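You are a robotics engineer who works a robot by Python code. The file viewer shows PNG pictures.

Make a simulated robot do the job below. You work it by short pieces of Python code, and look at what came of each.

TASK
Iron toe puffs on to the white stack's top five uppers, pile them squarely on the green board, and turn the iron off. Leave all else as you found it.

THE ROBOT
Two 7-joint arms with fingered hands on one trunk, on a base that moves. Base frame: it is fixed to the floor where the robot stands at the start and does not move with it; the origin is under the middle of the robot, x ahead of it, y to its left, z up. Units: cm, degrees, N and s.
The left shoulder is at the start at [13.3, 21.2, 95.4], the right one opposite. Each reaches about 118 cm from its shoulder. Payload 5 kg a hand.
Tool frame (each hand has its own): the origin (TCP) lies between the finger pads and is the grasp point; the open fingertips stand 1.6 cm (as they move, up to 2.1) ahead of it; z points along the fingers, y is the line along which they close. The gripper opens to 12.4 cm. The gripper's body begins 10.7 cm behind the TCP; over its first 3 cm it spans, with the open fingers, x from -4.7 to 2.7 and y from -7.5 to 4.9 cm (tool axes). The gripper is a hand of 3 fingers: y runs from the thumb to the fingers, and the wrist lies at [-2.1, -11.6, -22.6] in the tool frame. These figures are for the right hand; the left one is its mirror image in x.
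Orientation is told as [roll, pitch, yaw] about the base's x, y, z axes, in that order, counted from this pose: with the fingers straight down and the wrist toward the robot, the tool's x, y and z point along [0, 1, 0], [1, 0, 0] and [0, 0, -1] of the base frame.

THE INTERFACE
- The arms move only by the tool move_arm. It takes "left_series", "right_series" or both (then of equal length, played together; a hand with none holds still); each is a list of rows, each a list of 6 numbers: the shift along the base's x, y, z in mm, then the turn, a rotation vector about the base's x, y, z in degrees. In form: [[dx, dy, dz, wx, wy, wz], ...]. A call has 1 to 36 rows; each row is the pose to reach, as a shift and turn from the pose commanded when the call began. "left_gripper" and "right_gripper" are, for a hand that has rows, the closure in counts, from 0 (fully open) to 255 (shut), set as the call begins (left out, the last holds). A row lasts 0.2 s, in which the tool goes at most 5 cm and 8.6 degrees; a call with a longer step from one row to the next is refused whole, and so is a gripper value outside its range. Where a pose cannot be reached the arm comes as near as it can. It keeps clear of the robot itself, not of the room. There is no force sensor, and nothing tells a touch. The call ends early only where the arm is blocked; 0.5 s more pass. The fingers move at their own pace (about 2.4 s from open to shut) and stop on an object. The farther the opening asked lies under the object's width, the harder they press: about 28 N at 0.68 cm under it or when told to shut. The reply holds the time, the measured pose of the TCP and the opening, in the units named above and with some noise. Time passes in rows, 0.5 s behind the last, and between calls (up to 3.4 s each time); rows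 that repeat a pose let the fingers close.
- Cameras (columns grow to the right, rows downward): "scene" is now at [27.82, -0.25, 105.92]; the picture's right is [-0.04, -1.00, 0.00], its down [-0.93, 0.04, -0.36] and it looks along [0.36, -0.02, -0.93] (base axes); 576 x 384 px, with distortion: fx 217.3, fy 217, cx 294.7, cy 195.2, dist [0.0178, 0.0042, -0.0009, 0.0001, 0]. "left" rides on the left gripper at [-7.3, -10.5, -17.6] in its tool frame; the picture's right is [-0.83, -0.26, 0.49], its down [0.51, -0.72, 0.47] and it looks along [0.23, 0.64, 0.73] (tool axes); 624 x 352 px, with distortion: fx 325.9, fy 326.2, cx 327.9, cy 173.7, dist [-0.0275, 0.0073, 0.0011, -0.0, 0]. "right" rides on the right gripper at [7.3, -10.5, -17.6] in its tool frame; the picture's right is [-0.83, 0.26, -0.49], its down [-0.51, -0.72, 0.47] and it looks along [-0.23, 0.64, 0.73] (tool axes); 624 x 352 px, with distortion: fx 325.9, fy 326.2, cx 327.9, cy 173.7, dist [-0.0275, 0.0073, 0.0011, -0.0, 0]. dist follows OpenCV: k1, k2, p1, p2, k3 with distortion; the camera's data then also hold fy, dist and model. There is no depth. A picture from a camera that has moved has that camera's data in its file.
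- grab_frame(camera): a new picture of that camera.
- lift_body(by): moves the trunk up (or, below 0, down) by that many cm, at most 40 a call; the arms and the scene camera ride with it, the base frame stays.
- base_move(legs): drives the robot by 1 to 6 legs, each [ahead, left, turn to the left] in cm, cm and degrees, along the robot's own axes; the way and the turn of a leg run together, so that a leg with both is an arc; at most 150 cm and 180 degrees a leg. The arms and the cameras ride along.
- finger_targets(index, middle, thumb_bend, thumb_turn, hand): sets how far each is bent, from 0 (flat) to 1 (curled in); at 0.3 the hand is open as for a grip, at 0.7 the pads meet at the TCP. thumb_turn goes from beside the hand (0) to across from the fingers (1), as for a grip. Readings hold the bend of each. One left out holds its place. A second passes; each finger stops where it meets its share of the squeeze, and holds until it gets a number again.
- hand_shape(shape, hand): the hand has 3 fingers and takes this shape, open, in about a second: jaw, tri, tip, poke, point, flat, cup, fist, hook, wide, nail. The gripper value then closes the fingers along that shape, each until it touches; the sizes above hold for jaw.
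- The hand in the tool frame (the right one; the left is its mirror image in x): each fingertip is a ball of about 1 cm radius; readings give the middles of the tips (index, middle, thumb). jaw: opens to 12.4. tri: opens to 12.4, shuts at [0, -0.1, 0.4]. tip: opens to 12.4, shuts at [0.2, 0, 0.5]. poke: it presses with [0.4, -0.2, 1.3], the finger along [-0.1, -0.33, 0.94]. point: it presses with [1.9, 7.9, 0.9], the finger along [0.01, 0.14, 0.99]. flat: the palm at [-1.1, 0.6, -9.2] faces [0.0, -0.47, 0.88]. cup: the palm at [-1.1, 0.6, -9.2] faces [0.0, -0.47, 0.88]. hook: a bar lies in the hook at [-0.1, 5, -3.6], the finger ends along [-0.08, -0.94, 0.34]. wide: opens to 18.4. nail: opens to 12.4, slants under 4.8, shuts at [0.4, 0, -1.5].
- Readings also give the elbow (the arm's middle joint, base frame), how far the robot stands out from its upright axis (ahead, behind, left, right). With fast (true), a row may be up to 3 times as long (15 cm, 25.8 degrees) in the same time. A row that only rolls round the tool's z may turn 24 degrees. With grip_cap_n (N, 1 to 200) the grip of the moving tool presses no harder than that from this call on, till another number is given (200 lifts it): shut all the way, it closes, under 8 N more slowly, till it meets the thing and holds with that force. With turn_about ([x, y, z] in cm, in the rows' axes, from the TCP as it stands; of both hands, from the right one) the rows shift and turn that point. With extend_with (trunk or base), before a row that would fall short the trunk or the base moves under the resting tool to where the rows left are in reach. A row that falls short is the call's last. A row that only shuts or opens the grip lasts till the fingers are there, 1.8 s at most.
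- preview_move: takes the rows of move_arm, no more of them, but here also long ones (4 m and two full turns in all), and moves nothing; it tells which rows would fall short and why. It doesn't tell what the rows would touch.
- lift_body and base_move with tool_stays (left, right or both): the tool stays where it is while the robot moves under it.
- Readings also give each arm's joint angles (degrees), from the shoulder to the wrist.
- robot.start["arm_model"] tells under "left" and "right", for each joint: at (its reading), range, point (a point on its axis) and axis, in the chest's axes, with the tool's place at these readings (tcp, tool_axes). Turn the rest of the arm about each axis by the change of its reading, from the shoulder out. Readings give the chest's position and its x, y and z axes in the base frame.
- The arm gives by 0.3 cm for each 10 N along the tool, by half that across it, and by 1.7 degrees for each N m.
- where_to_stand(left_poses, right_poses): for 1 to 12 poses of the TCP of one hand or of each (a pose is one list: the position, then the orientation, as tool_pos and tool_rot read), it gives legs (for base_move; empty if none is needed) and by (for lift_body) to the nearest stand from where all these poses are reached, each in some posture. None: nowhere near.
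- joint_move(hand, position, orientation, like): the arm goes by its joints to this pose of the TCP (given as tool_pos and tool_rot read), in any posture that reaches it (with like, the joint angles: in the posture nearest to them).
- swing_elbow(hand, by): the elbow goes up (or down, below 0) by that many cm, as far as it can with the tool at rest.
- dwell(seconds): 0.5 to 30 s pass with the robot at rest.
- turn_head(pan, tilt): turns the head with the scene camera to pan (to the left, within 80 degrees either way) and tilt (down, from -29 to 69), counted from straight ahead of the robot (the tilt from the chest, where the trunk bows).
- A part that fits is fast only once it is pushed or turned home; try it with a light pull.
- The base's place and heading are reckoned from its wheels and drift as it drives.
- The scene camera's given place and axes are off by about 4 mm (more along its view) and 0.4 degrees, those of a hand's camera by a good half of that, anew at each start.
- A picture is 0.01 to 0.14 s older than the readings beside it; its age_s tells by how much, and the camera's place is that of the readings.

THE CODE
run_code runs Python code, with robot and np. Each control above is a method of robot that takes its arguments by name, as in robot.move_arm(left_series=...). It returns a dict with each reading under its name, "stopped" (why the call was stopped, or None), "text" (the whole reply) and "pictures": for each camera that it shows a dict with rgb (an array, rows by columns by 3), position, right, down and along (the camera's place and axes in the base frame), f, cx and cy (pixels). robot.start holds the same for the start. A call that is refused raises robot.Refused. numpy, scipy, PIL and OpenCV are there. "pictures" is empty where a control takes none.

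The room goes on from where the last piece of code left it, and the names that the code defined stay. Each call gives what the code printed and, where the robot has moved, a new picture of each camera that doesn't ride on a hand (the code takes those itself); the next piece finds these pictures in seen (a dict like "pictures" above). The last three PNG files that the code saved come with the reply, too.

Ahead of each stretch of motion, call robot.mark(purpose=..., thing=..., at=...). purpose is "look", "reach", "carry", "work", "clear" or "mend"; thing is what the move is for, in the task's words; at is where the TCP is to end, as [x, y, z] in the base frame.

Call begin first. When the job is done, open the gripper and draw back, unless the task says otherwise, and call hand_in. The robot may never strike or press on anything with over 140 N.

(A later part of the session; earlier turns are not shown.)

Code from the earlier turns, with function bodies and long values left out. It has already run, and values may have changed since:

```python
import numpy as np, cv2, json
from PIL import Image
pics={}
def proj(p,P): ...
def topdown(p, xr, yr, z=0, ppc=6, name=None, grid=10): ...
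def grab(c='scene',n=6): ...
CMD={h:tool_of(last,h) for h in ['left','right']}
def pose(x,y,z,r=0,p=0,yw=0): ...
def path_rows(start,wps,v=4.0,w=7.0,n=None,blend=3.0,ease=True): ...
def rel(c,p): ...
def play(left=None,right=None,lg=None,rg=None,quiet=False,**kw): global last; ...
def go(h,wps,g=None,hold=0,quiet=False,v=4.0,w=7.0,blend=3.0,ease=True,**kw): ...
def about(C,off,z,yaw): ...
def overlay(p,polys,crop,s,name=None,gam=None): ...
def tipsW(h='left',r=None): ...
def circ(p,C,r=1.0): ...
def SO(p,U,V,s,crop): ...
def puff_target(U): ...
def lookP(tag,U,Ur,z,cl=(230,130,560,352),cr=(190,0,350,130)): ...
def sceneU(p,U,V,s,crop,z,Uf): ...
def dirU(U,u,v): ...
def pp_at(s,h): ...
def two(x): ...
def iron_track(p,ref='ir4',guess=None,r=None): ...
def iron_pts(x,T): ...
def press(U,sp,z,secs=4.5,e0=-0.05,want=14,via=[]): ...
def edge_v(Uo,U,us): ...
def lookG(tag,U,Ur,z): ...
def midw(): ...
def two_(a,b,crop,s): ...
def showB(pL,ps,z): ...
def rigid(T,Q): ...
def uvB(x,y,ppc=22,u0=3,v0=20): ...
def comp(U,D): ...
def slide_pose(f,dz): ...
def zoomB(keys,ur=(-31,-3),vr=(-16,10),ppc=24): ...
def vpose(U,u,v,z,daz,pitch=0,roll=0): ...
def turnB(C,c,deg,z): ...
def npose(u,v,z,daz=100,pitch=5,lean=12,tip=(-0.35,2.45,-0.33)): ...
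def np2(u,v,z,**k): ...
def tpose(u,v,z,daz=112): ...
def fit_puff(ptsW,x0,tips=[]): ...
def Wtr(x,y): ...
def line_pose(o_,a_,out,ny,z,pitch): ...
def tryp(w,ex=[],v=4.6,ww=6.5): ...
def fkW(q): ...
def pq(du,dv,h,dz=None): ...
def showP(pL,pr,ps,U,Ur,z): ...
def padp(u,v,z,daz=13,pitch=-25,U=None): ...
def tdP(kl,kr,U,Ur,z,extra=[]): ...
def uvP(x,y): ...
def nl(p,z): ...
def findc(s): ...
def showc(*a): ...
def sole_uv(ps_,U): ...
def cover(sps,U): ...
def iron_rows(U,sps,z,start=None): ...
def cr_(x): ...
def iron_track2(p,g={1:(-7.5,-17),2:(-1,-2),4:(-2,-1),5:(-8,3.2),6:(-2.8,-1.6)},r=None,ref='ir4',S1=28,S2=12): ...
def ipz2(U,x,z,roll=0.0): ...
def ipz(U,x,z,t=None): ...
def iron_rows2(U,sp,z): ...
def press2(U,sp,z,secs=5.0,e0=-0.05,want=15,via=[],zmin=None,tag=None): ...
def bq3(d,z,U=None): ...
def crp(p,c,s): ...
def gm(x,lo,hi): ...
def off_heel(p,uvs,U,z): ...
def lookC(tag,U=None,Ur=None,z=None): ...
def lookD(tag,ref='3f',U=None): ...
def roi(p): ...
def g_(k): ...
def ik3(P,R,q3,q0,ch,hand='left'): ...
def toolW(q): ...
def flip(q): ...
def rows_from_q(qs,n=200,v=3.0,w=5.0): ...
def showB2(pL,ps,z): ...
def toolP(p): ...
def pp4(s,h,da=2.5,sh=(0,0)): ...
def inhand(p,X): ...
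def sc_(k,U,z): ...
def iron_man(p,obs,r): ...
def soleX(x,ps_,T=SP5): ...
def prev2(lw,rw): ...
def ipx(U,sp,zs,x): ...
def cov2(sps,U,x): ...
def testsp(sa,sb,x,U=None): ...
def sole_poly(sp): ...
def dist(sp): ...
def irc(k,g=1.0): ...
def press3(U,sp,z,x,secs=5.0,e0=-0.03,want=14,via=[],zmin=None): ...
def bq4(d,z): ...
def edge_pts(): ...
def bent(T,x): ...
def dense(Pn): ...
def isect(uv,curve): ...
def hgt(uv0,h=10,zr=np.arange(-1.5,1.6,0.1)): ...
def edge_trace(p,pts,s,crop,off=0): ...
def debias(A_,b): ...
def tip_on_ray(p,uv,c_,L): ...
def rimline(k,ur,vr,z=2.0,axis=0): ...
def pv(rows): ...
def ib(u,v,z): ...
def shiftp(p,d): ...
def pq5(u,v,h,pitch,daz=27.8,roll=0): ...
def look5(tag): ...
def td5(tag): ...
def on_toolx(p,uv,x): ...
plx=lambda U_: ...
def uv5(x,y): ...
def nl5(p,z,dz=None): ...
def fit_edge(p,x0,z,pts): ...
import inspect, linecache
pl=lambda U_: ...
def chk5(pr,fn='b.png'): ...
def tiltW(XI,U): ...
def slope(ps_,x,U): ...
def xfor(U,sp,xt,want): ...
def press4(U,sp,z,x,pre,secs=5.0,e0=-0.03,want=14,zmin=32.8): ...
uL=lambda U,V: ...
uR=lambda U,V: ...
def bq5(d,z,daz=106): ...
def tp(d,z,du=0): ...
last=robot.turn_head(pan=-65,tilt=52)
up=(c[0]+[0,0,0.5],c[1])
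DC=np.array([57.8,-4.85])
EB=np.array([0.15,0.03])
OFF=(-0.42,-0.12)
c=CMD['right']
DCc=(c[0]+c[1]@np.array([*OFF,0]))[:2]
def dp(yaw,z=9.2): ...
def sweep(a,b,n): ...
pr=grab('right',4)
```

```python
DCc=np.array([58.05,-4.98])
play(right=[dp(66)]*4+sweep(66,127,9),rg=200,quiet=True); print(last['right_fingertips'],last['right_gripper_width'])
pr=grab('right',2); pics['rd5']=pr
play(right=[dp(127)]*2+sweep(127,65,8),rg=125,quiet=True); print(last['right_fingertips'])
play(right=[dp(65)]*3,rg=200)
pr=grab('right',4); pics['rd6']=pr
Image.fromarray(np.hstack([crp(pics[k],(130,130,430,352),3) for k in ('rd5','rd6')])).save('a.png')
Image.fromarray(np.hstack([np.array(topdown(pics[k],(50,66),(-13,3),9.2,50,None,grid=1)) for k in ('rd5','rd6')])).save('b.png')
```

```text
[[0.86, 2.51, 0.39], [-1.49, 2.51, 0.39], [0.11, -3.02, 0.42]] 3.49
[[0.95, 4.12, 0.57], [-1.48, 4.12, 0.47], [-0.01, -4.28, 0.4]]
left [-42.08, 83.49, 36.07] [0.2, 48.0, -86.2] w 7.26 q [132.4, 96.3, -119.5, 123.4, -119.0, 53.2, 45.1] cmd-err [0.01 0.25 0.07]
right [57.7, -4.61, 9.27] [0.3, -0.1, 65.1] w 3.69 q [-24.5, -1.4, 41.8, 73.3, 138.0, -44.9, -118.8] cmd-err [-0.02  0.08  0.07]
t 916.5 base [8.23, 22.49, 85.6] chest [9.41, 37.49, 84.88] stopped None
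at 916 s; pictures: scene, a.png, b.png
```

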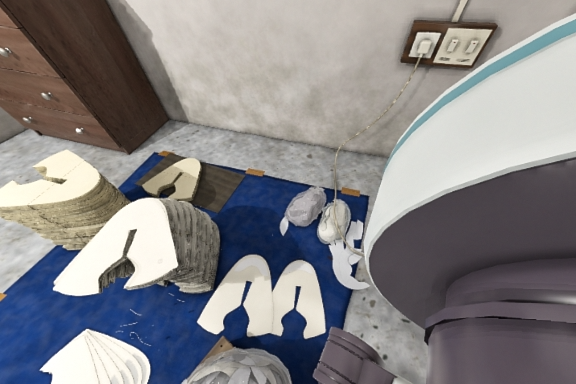

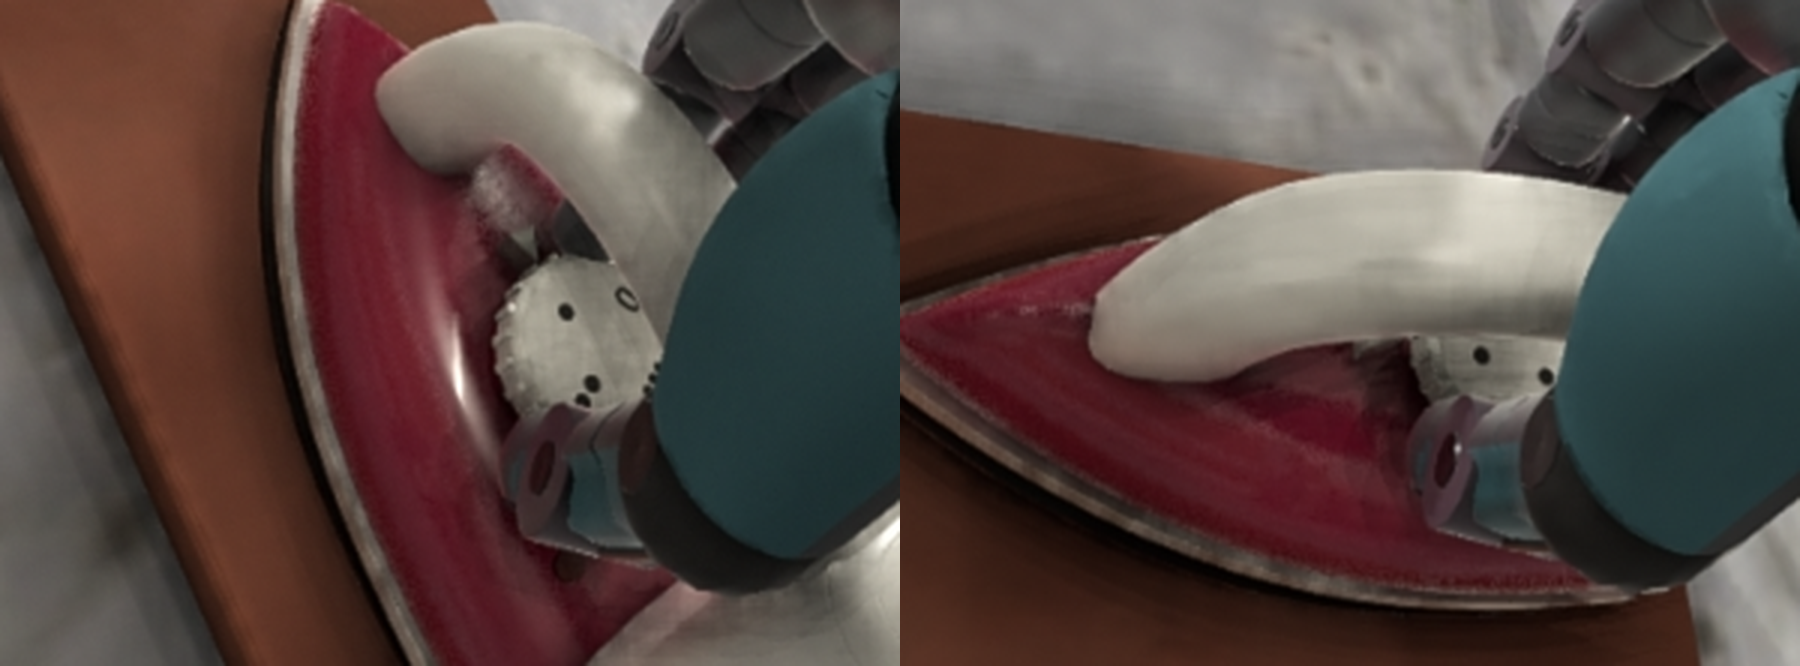

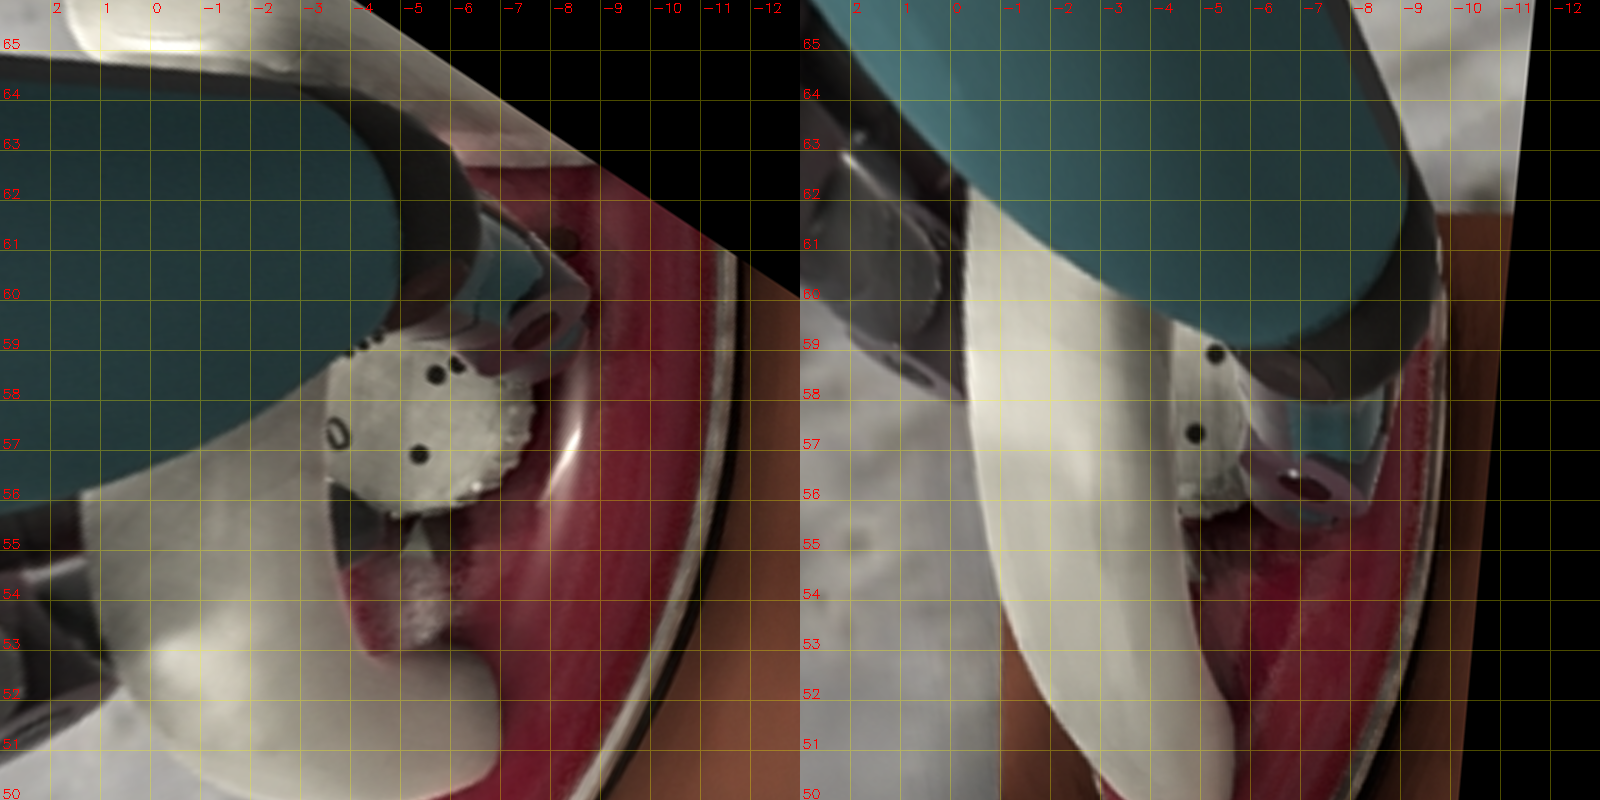

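```python
play(right=sweep(65,127.5,10)); print(last['right_fingertips'])
pr=grab('right',6); pics['rd7']=pr
overlay(pr,[],(200,130,430,352),4.5,'a.png',gam=0.8)
topdown(pr,(50,66),(-13,3),9.2,56,'b.png',grid=1)
```

```text
left [-42.08, 83.48, 36.07] [0.2, 48.0, -86.2] w 7.26 q [132.4, 96.2, -119.6, 123.3, -119.1, 53.1, 45.2] cmd-err [0.01 0.24 0.07]
right [57.61, -5.29, 9.33] [0.1, 0.3, 127.2] w 3.66 q [-25.3, 13.3, 34.6, 67.8, 120.2, -66.5, -151.3] cmd-err [-0.03 -0.15  0.13]
t 918.9 base [8.23, 22.48, 85.6] chest [9.5, 37.49, 85.0] stopped None
[[0.76, 2.69, 0.36], [-1.49, 2.75, 0.47], [0.19, -2.72, 0.32]]
at 919 s; pictures: scene, a.png, b.png
```

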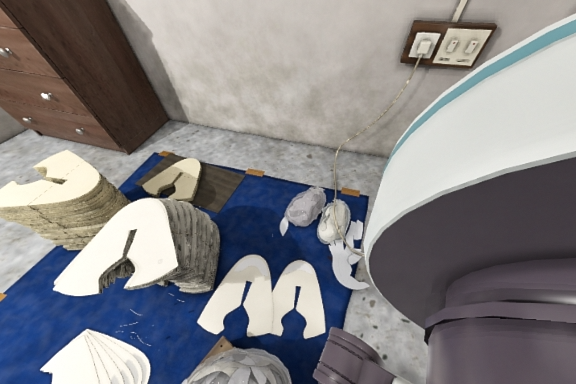

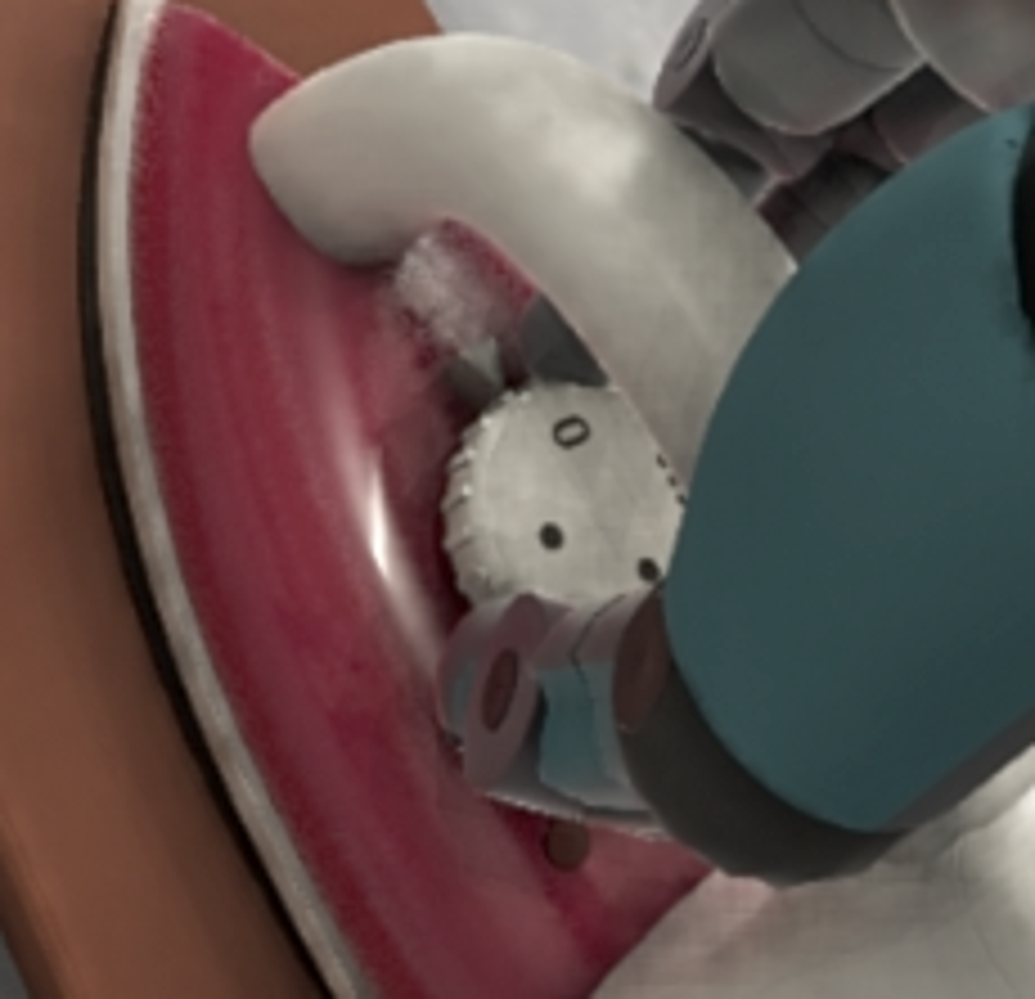

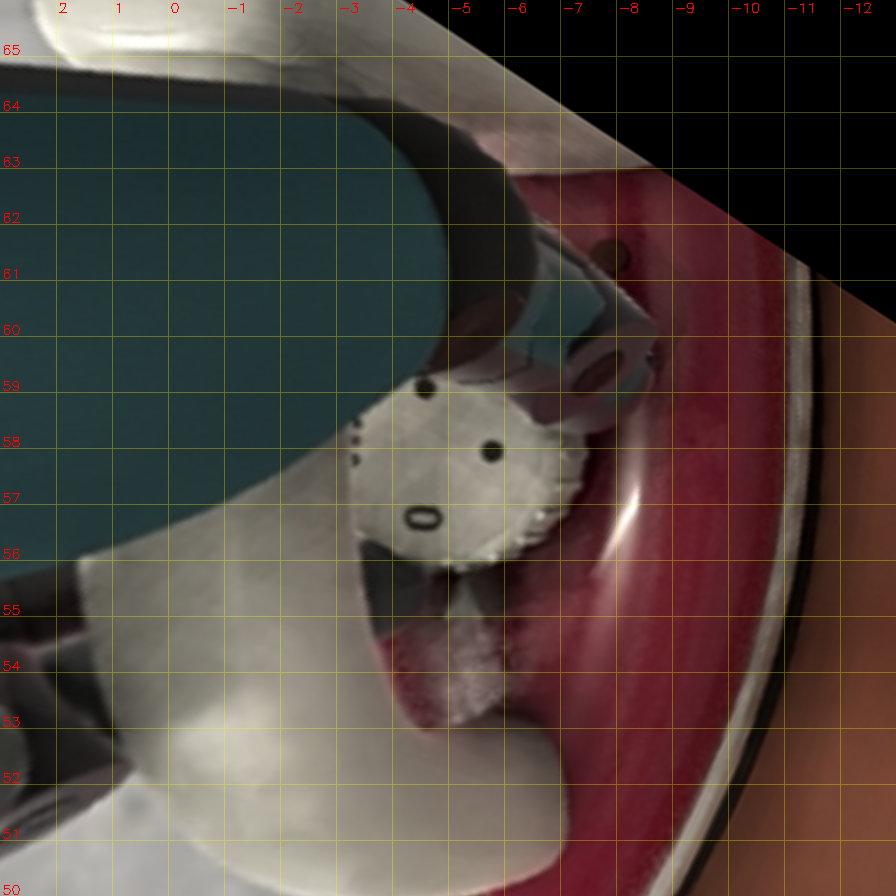

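```python
Image.fromarray(np.hstack([np.array(topdown(pics[k],(41,69),(-14,4),3.0,30,None,grid=1)) for k in ('rd1','rd3','rd7')])).save('a.png')
Image.fromarray(np.hstack([np.array(topdown(pics[k],(41,69),(-14,4),3.0,30,None,grid=1)) for k in ('r9','ir1','rt4')])).save('b.png')
```

```text
at 919 s; pictures: a.png, b.png
```

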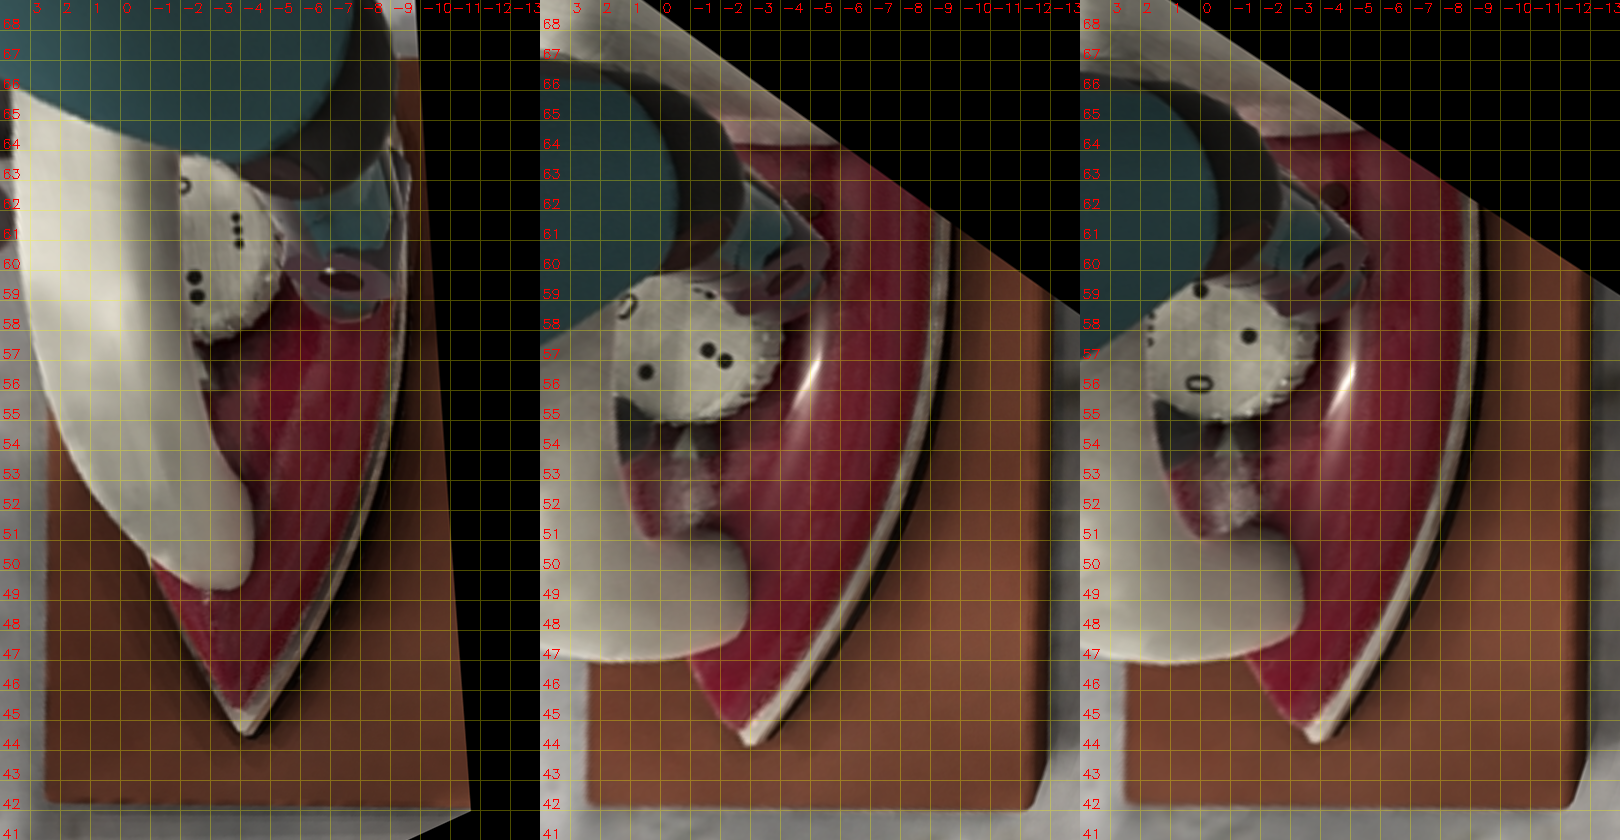

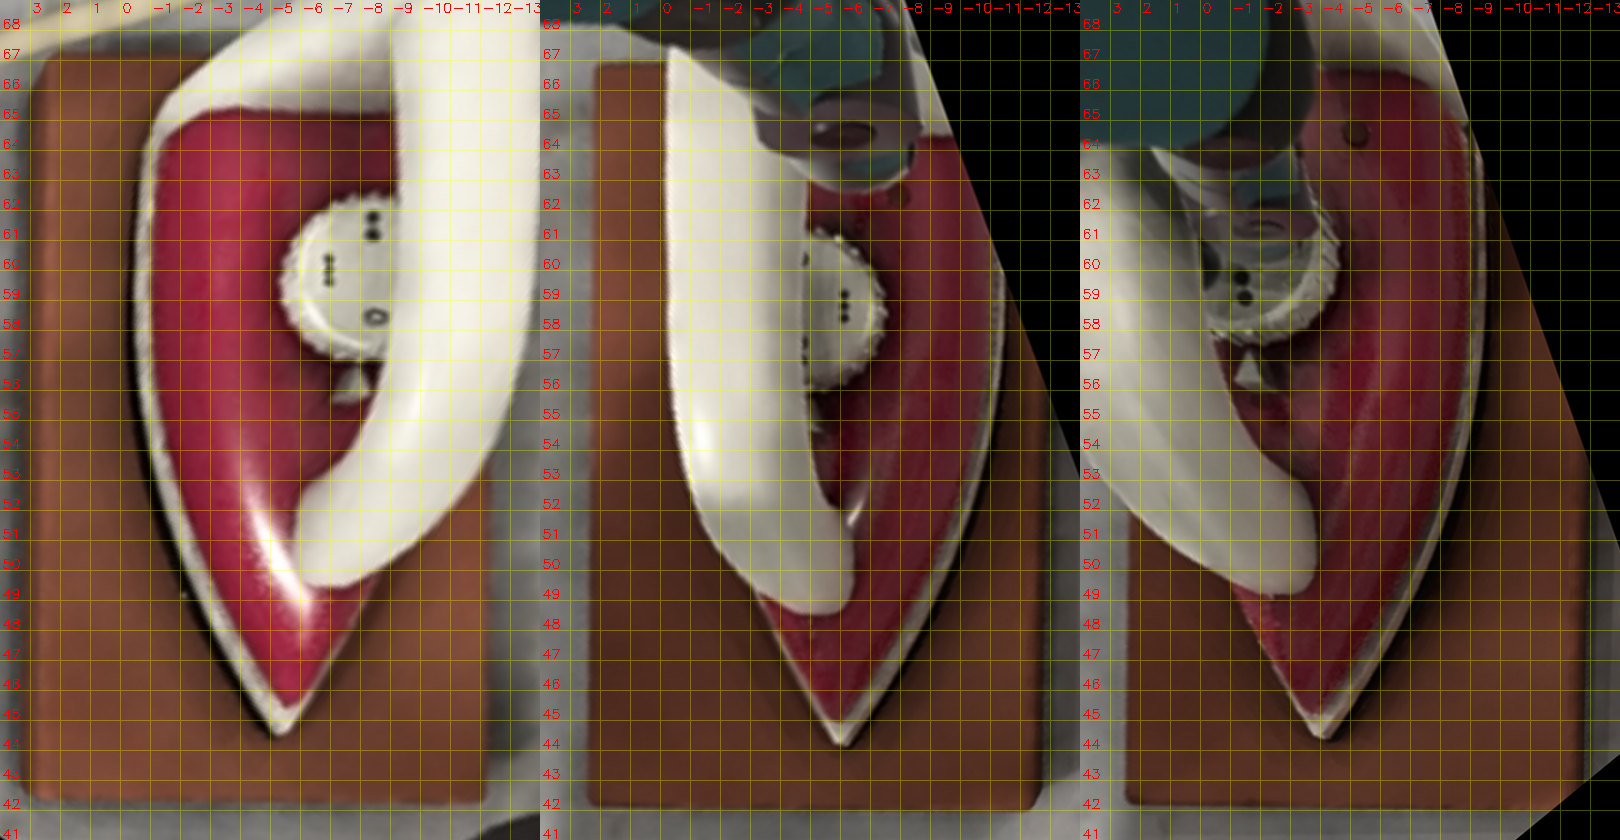

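```python
RUP=pose(56,-3,24,0,0,105)
robot.mark(purpose='clear',thing="iron's dial",at=[56,-3,24])
rows=[CMD['right']]*3+path_rows(CMD['right'],[dp(102,10.2),dp(98,17),RUP],v=2.5,w=7,blend=1.0)
t=robot.preview_move(right_series=[rel(CMD['right'],p) for p in rows])['text']; assert t.startswith('every'),t
play(right=rows,rg=70)
pr=grab('right',8); pics['rd8']=pr
overlay(pr,[],(100,0,524,352),3,'a.png',gam=0.8)
topdown(pr,(42,68),(-16,6),9.2,40,'b.png',grid=1)
```

```text
left [-42.07, 83.49, 36.08] [0.3, 48.0, -86.2] w 7.26 q [129.6, 96.3, -116.7, 123.5, -118.9, 53.0, 45.3] cmd-err [0.02 0.25 0.08]
right [56.13, -3.03, 23.85] [-0.3, 0.1, 105.2] w 8.84 q [-41.0, 2.7, 41.9, 90.8, 129.3, -60.3, -131.9] cmd-err [ 0.13 -0.03 -0.15]
t 923.7 base [8.23, 22.49, 85.6] chest [9.4, 37.56, 84.74] stopped None
at 924 s; pictures: scene, a.png, b.png
```

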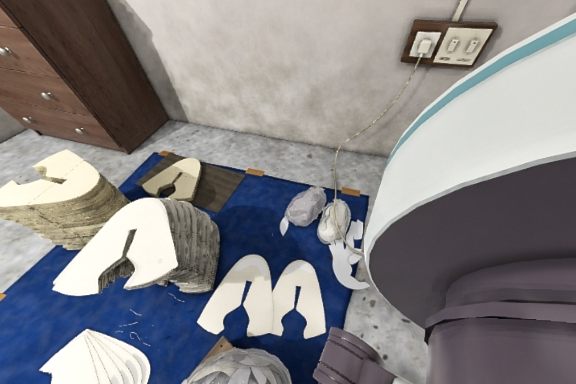

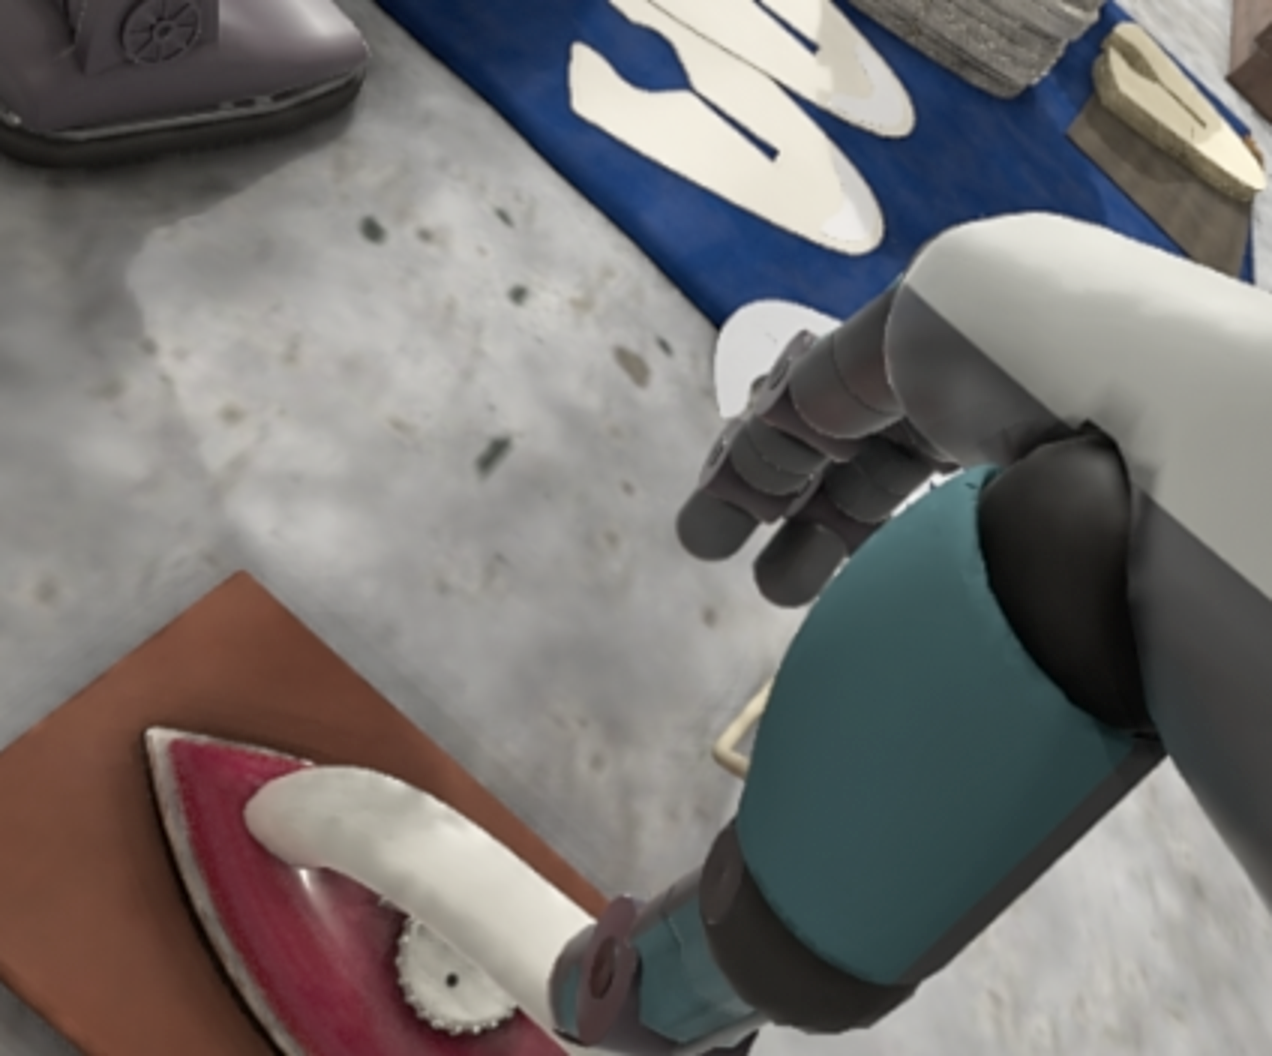

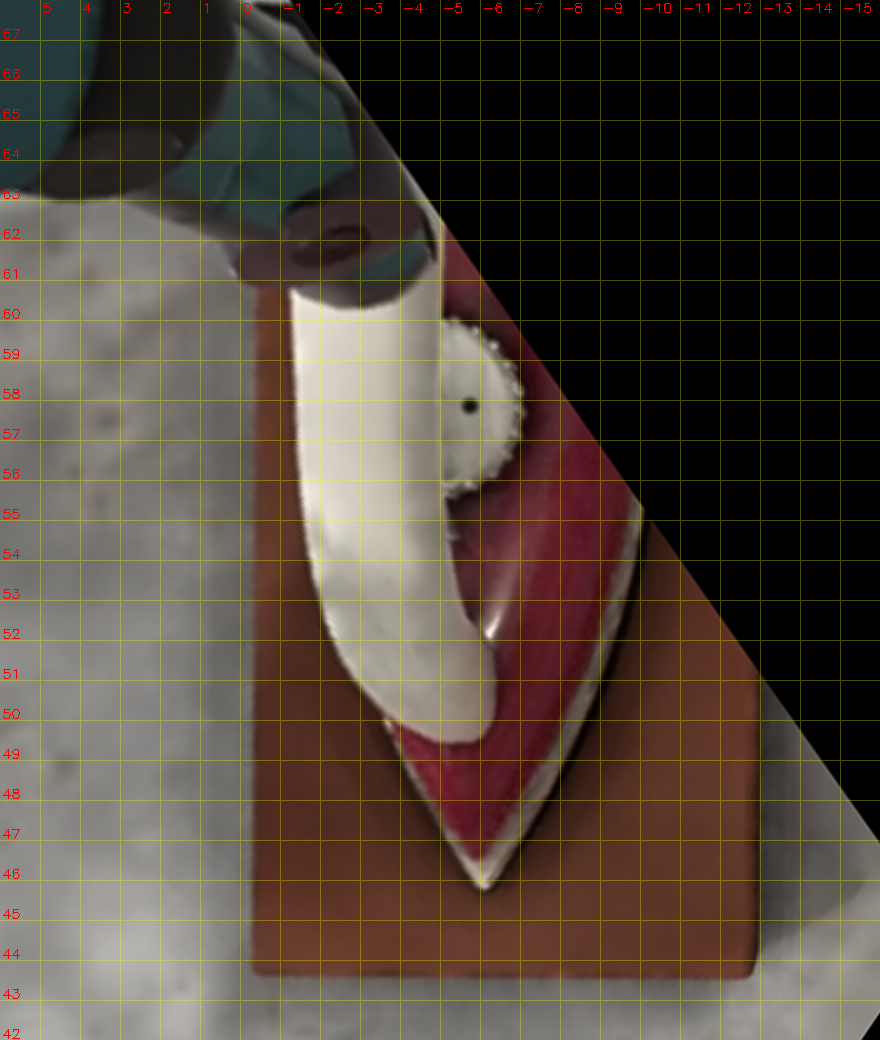

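```python
robot.mark(purpose='look',thing='pile on the green board, and the two small bags',at=[56,-3,24])
last=robot.turn_head(pan=5,tilt=55); print(last['head pan, tilt'])
ps=grab('scene',20); pics['send']=ps
Image.fromarray(np.hstack([np.array(topdown(pics[k],(55,100),(42,85),6,20,None,grid=5)) for k in ('s31','send')])).save('a.png')
Image.fromarray(np.vstack([np.array(Image.fromarray(pics[k]['rgb']).crop((80,40,576,384)).resize((1240,860),Image.BICUBIC)) for k in ('s31','send')])).save('b.png')
```

```text
[4.9, 55.1]
at 925 s; pictures: scene, a.png, b.png
```

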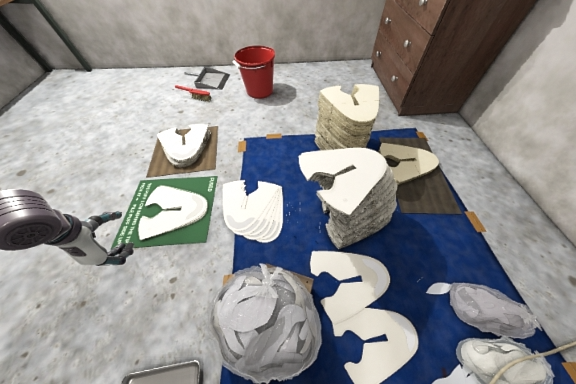

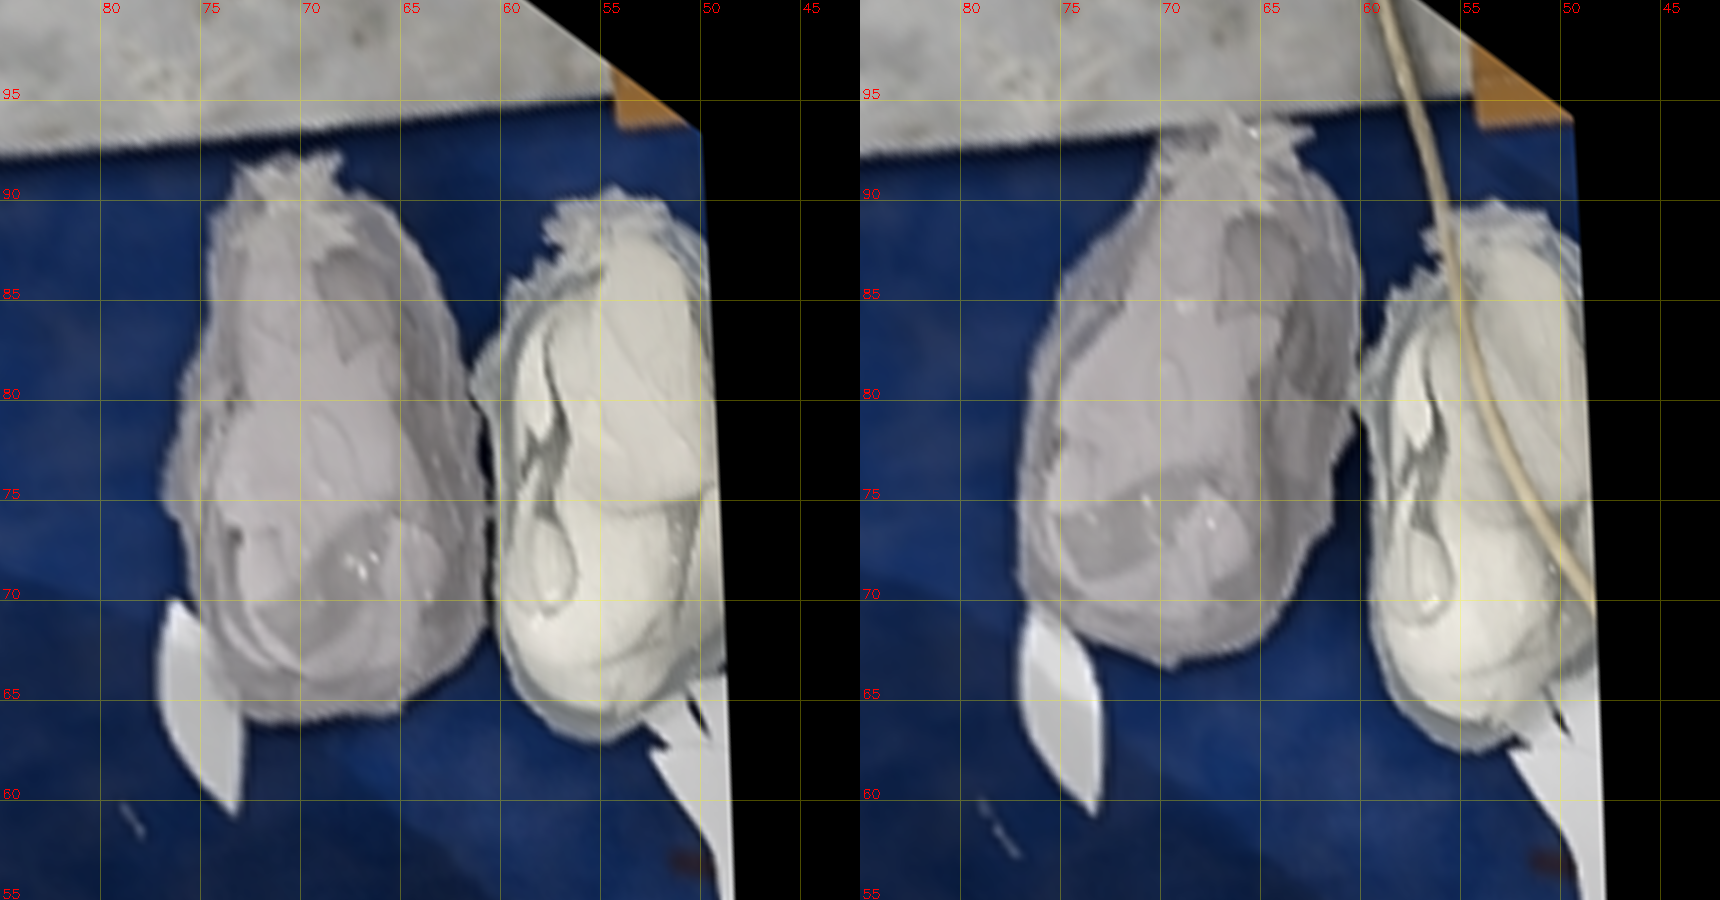

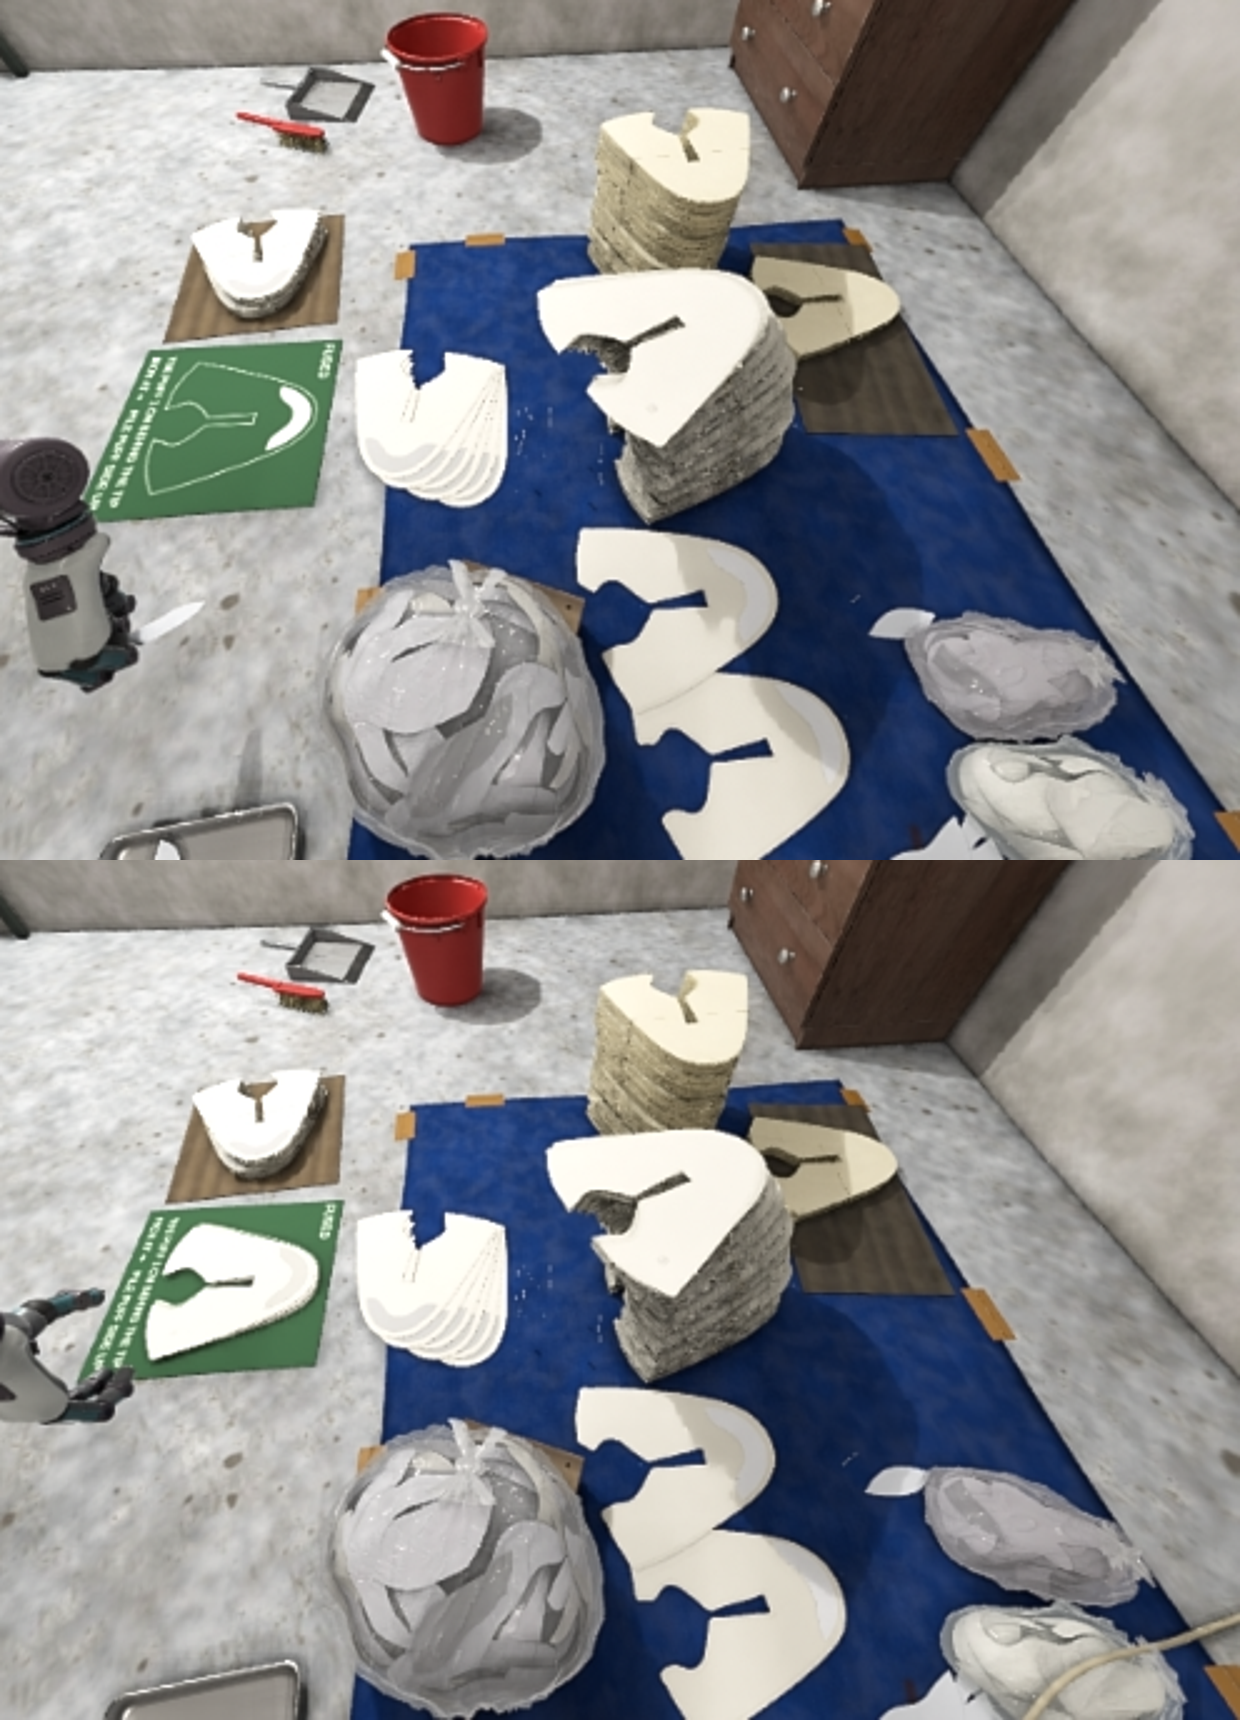

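```python
bx=(432,272,552,346)
def cl(p,box,s):
    im=np.array(Image.fromarray(p['rgb']).crop(box).resize((int((box[2]-box[0])*s),int((box[3]-box[1])*s)),Image.BICUBIC)).astype(float)
    return (np.clip((im-90)/(215-90),0,1)*255).astype(np.uint8)
Image.fromarray(np.vstack([cl(pics[k],bx,11) for k in ('sl5f','send')])).save('a.png')
# which earlier pictures see the bag, and how large
X=np.array([[78,68.6,7.]]); out=[]
for k,p in pics.items():
    try:
        d=X[0]-np.array(p['position']); 
        if d@np.array(p['along'])<=0: continue
        uv=proj(p,X)[0]; h,w=p['rgb'].shape[:2]
        if 20<uv[0]<w-20 and 15<uv[1]<h-15 and np.degrees(np.arccos(d@np.array(p['along'])/np.linalg.norm(d)))<55: out.append((round(p['f']/np.linalg.norm(d),1),k,np.round(p['position']).tolist(),np.round(uv).tolist()))
    except Exception as e: pass
out.sort(reverse=True); print(out[:14])
```

```text
[(np.float64(4.2), 'k3q', [22.0, 84.0, 58.0], [20.0, 26.0]), (np.float64(4.2), 'k3p', [21.0, 82.0, 58.0], [21.0, 45.0]), (np.float64(4.0), 'p5s0', [16.0, 105.0, 47.0], [576.0, 89.0]), (np.float64(4.0), 'p5h', [16.0, 105.0, 47.0], [576.0, 89.0]), (np.float64(3.9), 'p5s3', [17.0, 104.0, 51.0], [602.0, 102.0]), (np.float64(3.9), 'p5g', [24.0, 103.0, 59.0], [30.0, 204.0]), (np.float64(3.8), 'p5a', [26.0, 104.0, 67.0], [84.0, 201.0]), (np.float64(3.8), 'i2a', [17.0, 79.0, 65.0], [91.0, 199.0]), (np.float64(3.7), 'r6', [46.0, 53.0, 86.0], [285.0, 313.0]), (np.float64(3.7), 'k5', [14.0, 83.0, 65.0], [81.0, 210.0]), (np.float64(3.7), 'k4', [14.0, 83.0, 65.0], [82.0, 218.0]), (np.float64(3.7), 'k3', [15.0, 83.0, 65.0], [84.0, 213.0]), (np.float64(3.7), 'i5a', [14.0, 83.0, 65.0], [81.0, 210.0]), (np.float64(3.7), 'i4a', [14.0, 83.0, 65.0], [82.0, 218.0])]
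at 925 s; pictures: a.png
```

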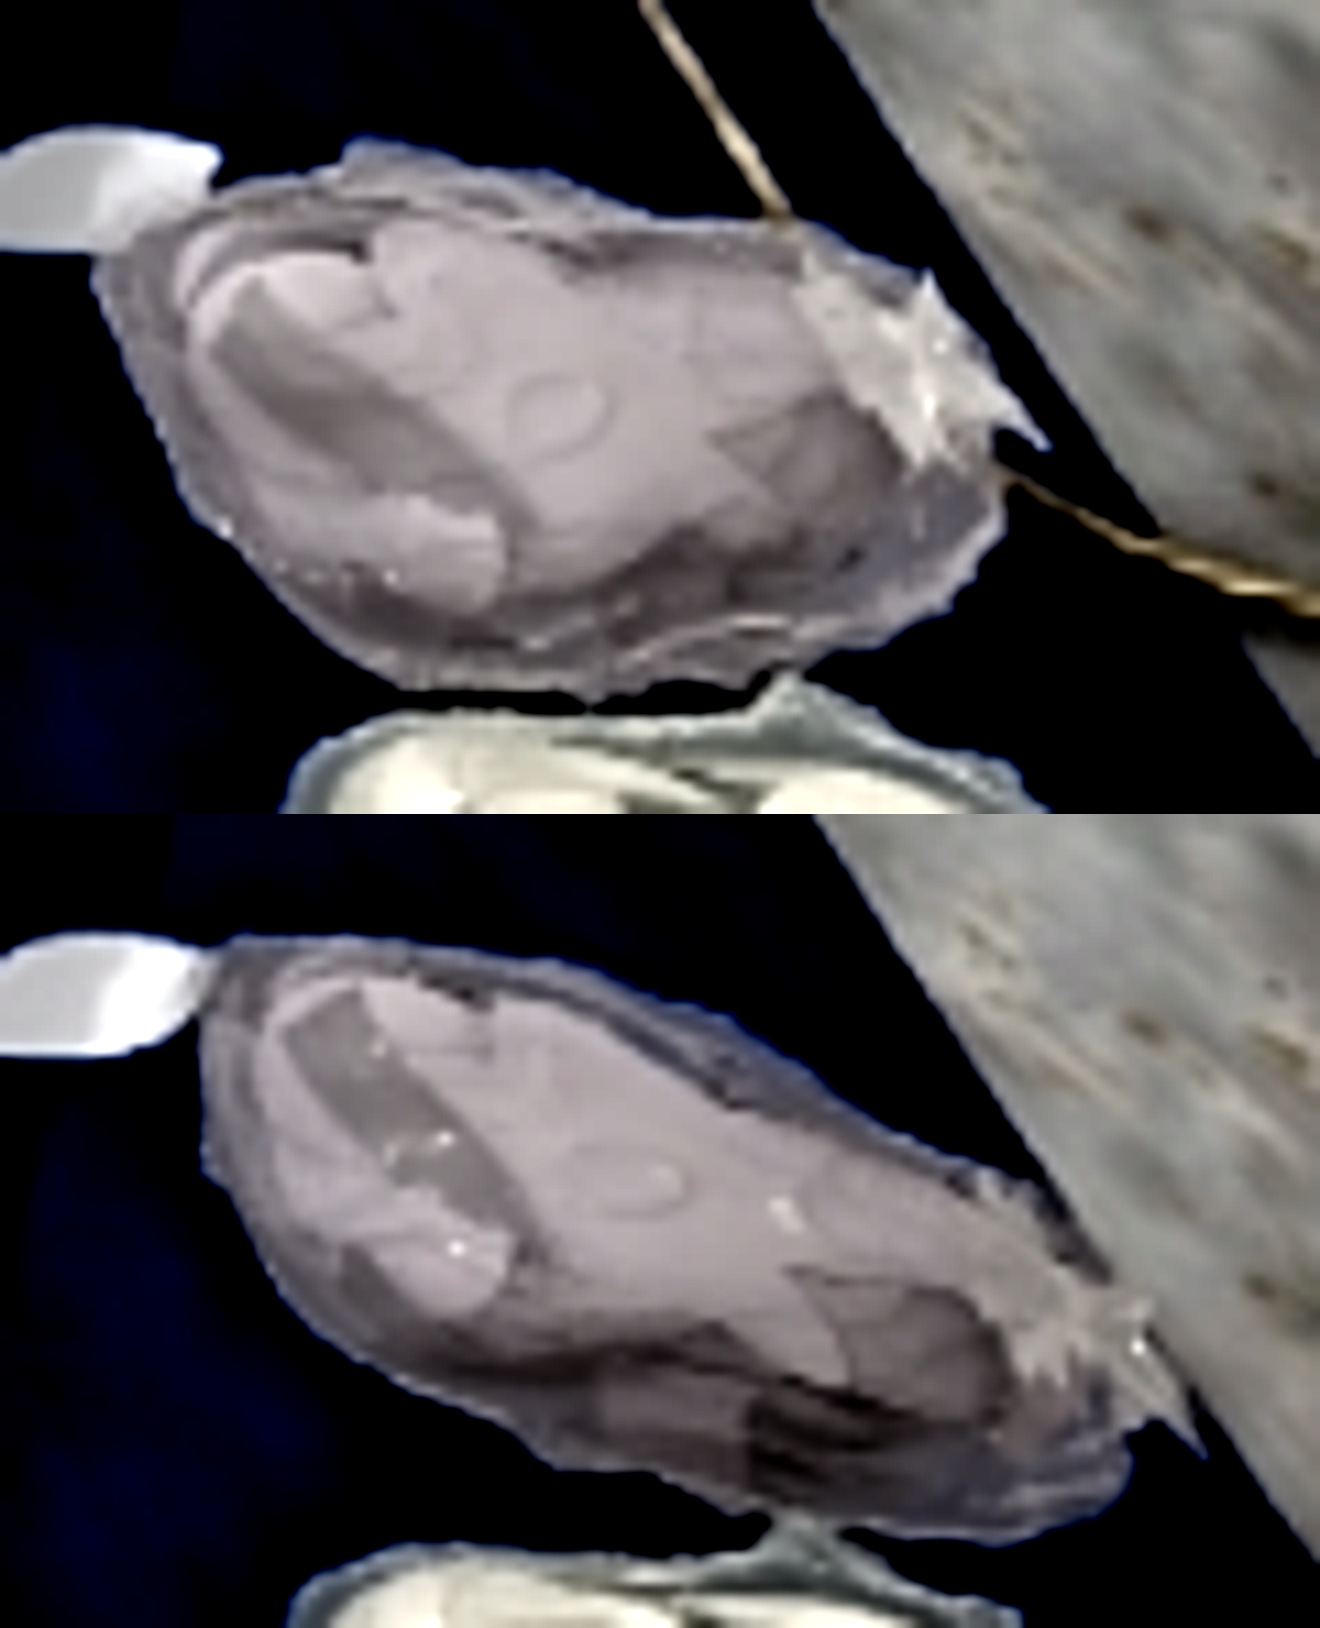

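```python
def around(k,X=(79,68.6,6),r=45,s=10):
    p=pics[k]; uv=proj(p,np.array([X],float))[0]; b=(int(uv[0])-r,int(uv[1])-r,int(uv[0])+r,int(uv[1])+r); print(k,b,np.round(p['position'])); return cl(p,b,s)
Image.fromarray(np.hstack([around(k) for k in ('r6','ir3')])).save('a.png')
Image.fromarray(np.hstack([around(k) for k in ('ir1','rt3')])).save('b.png')
Image.fromarray(np.hstack([around(k,r=28,s=16) for k in ('s1','sc1')])).save('c.png')
```

```text
r6 (242, 268, 332, 358) [46. 53. 86.]
ir3 (370, 32, 460, 122) [ 51. -10.  46.]
ir1 (398, 9, 488, 99) [ 50. -17.  39.]
rt3 (403, -2, 493, 88) [ 48. -16.  30.]
s1 (291, 174, 347, 230) [ 26.   7. 108.]
sc1 (276, 176, 332, 232) [17. 51. 95.]
at 925 s; pictures: a.png, b.png, c.png
```

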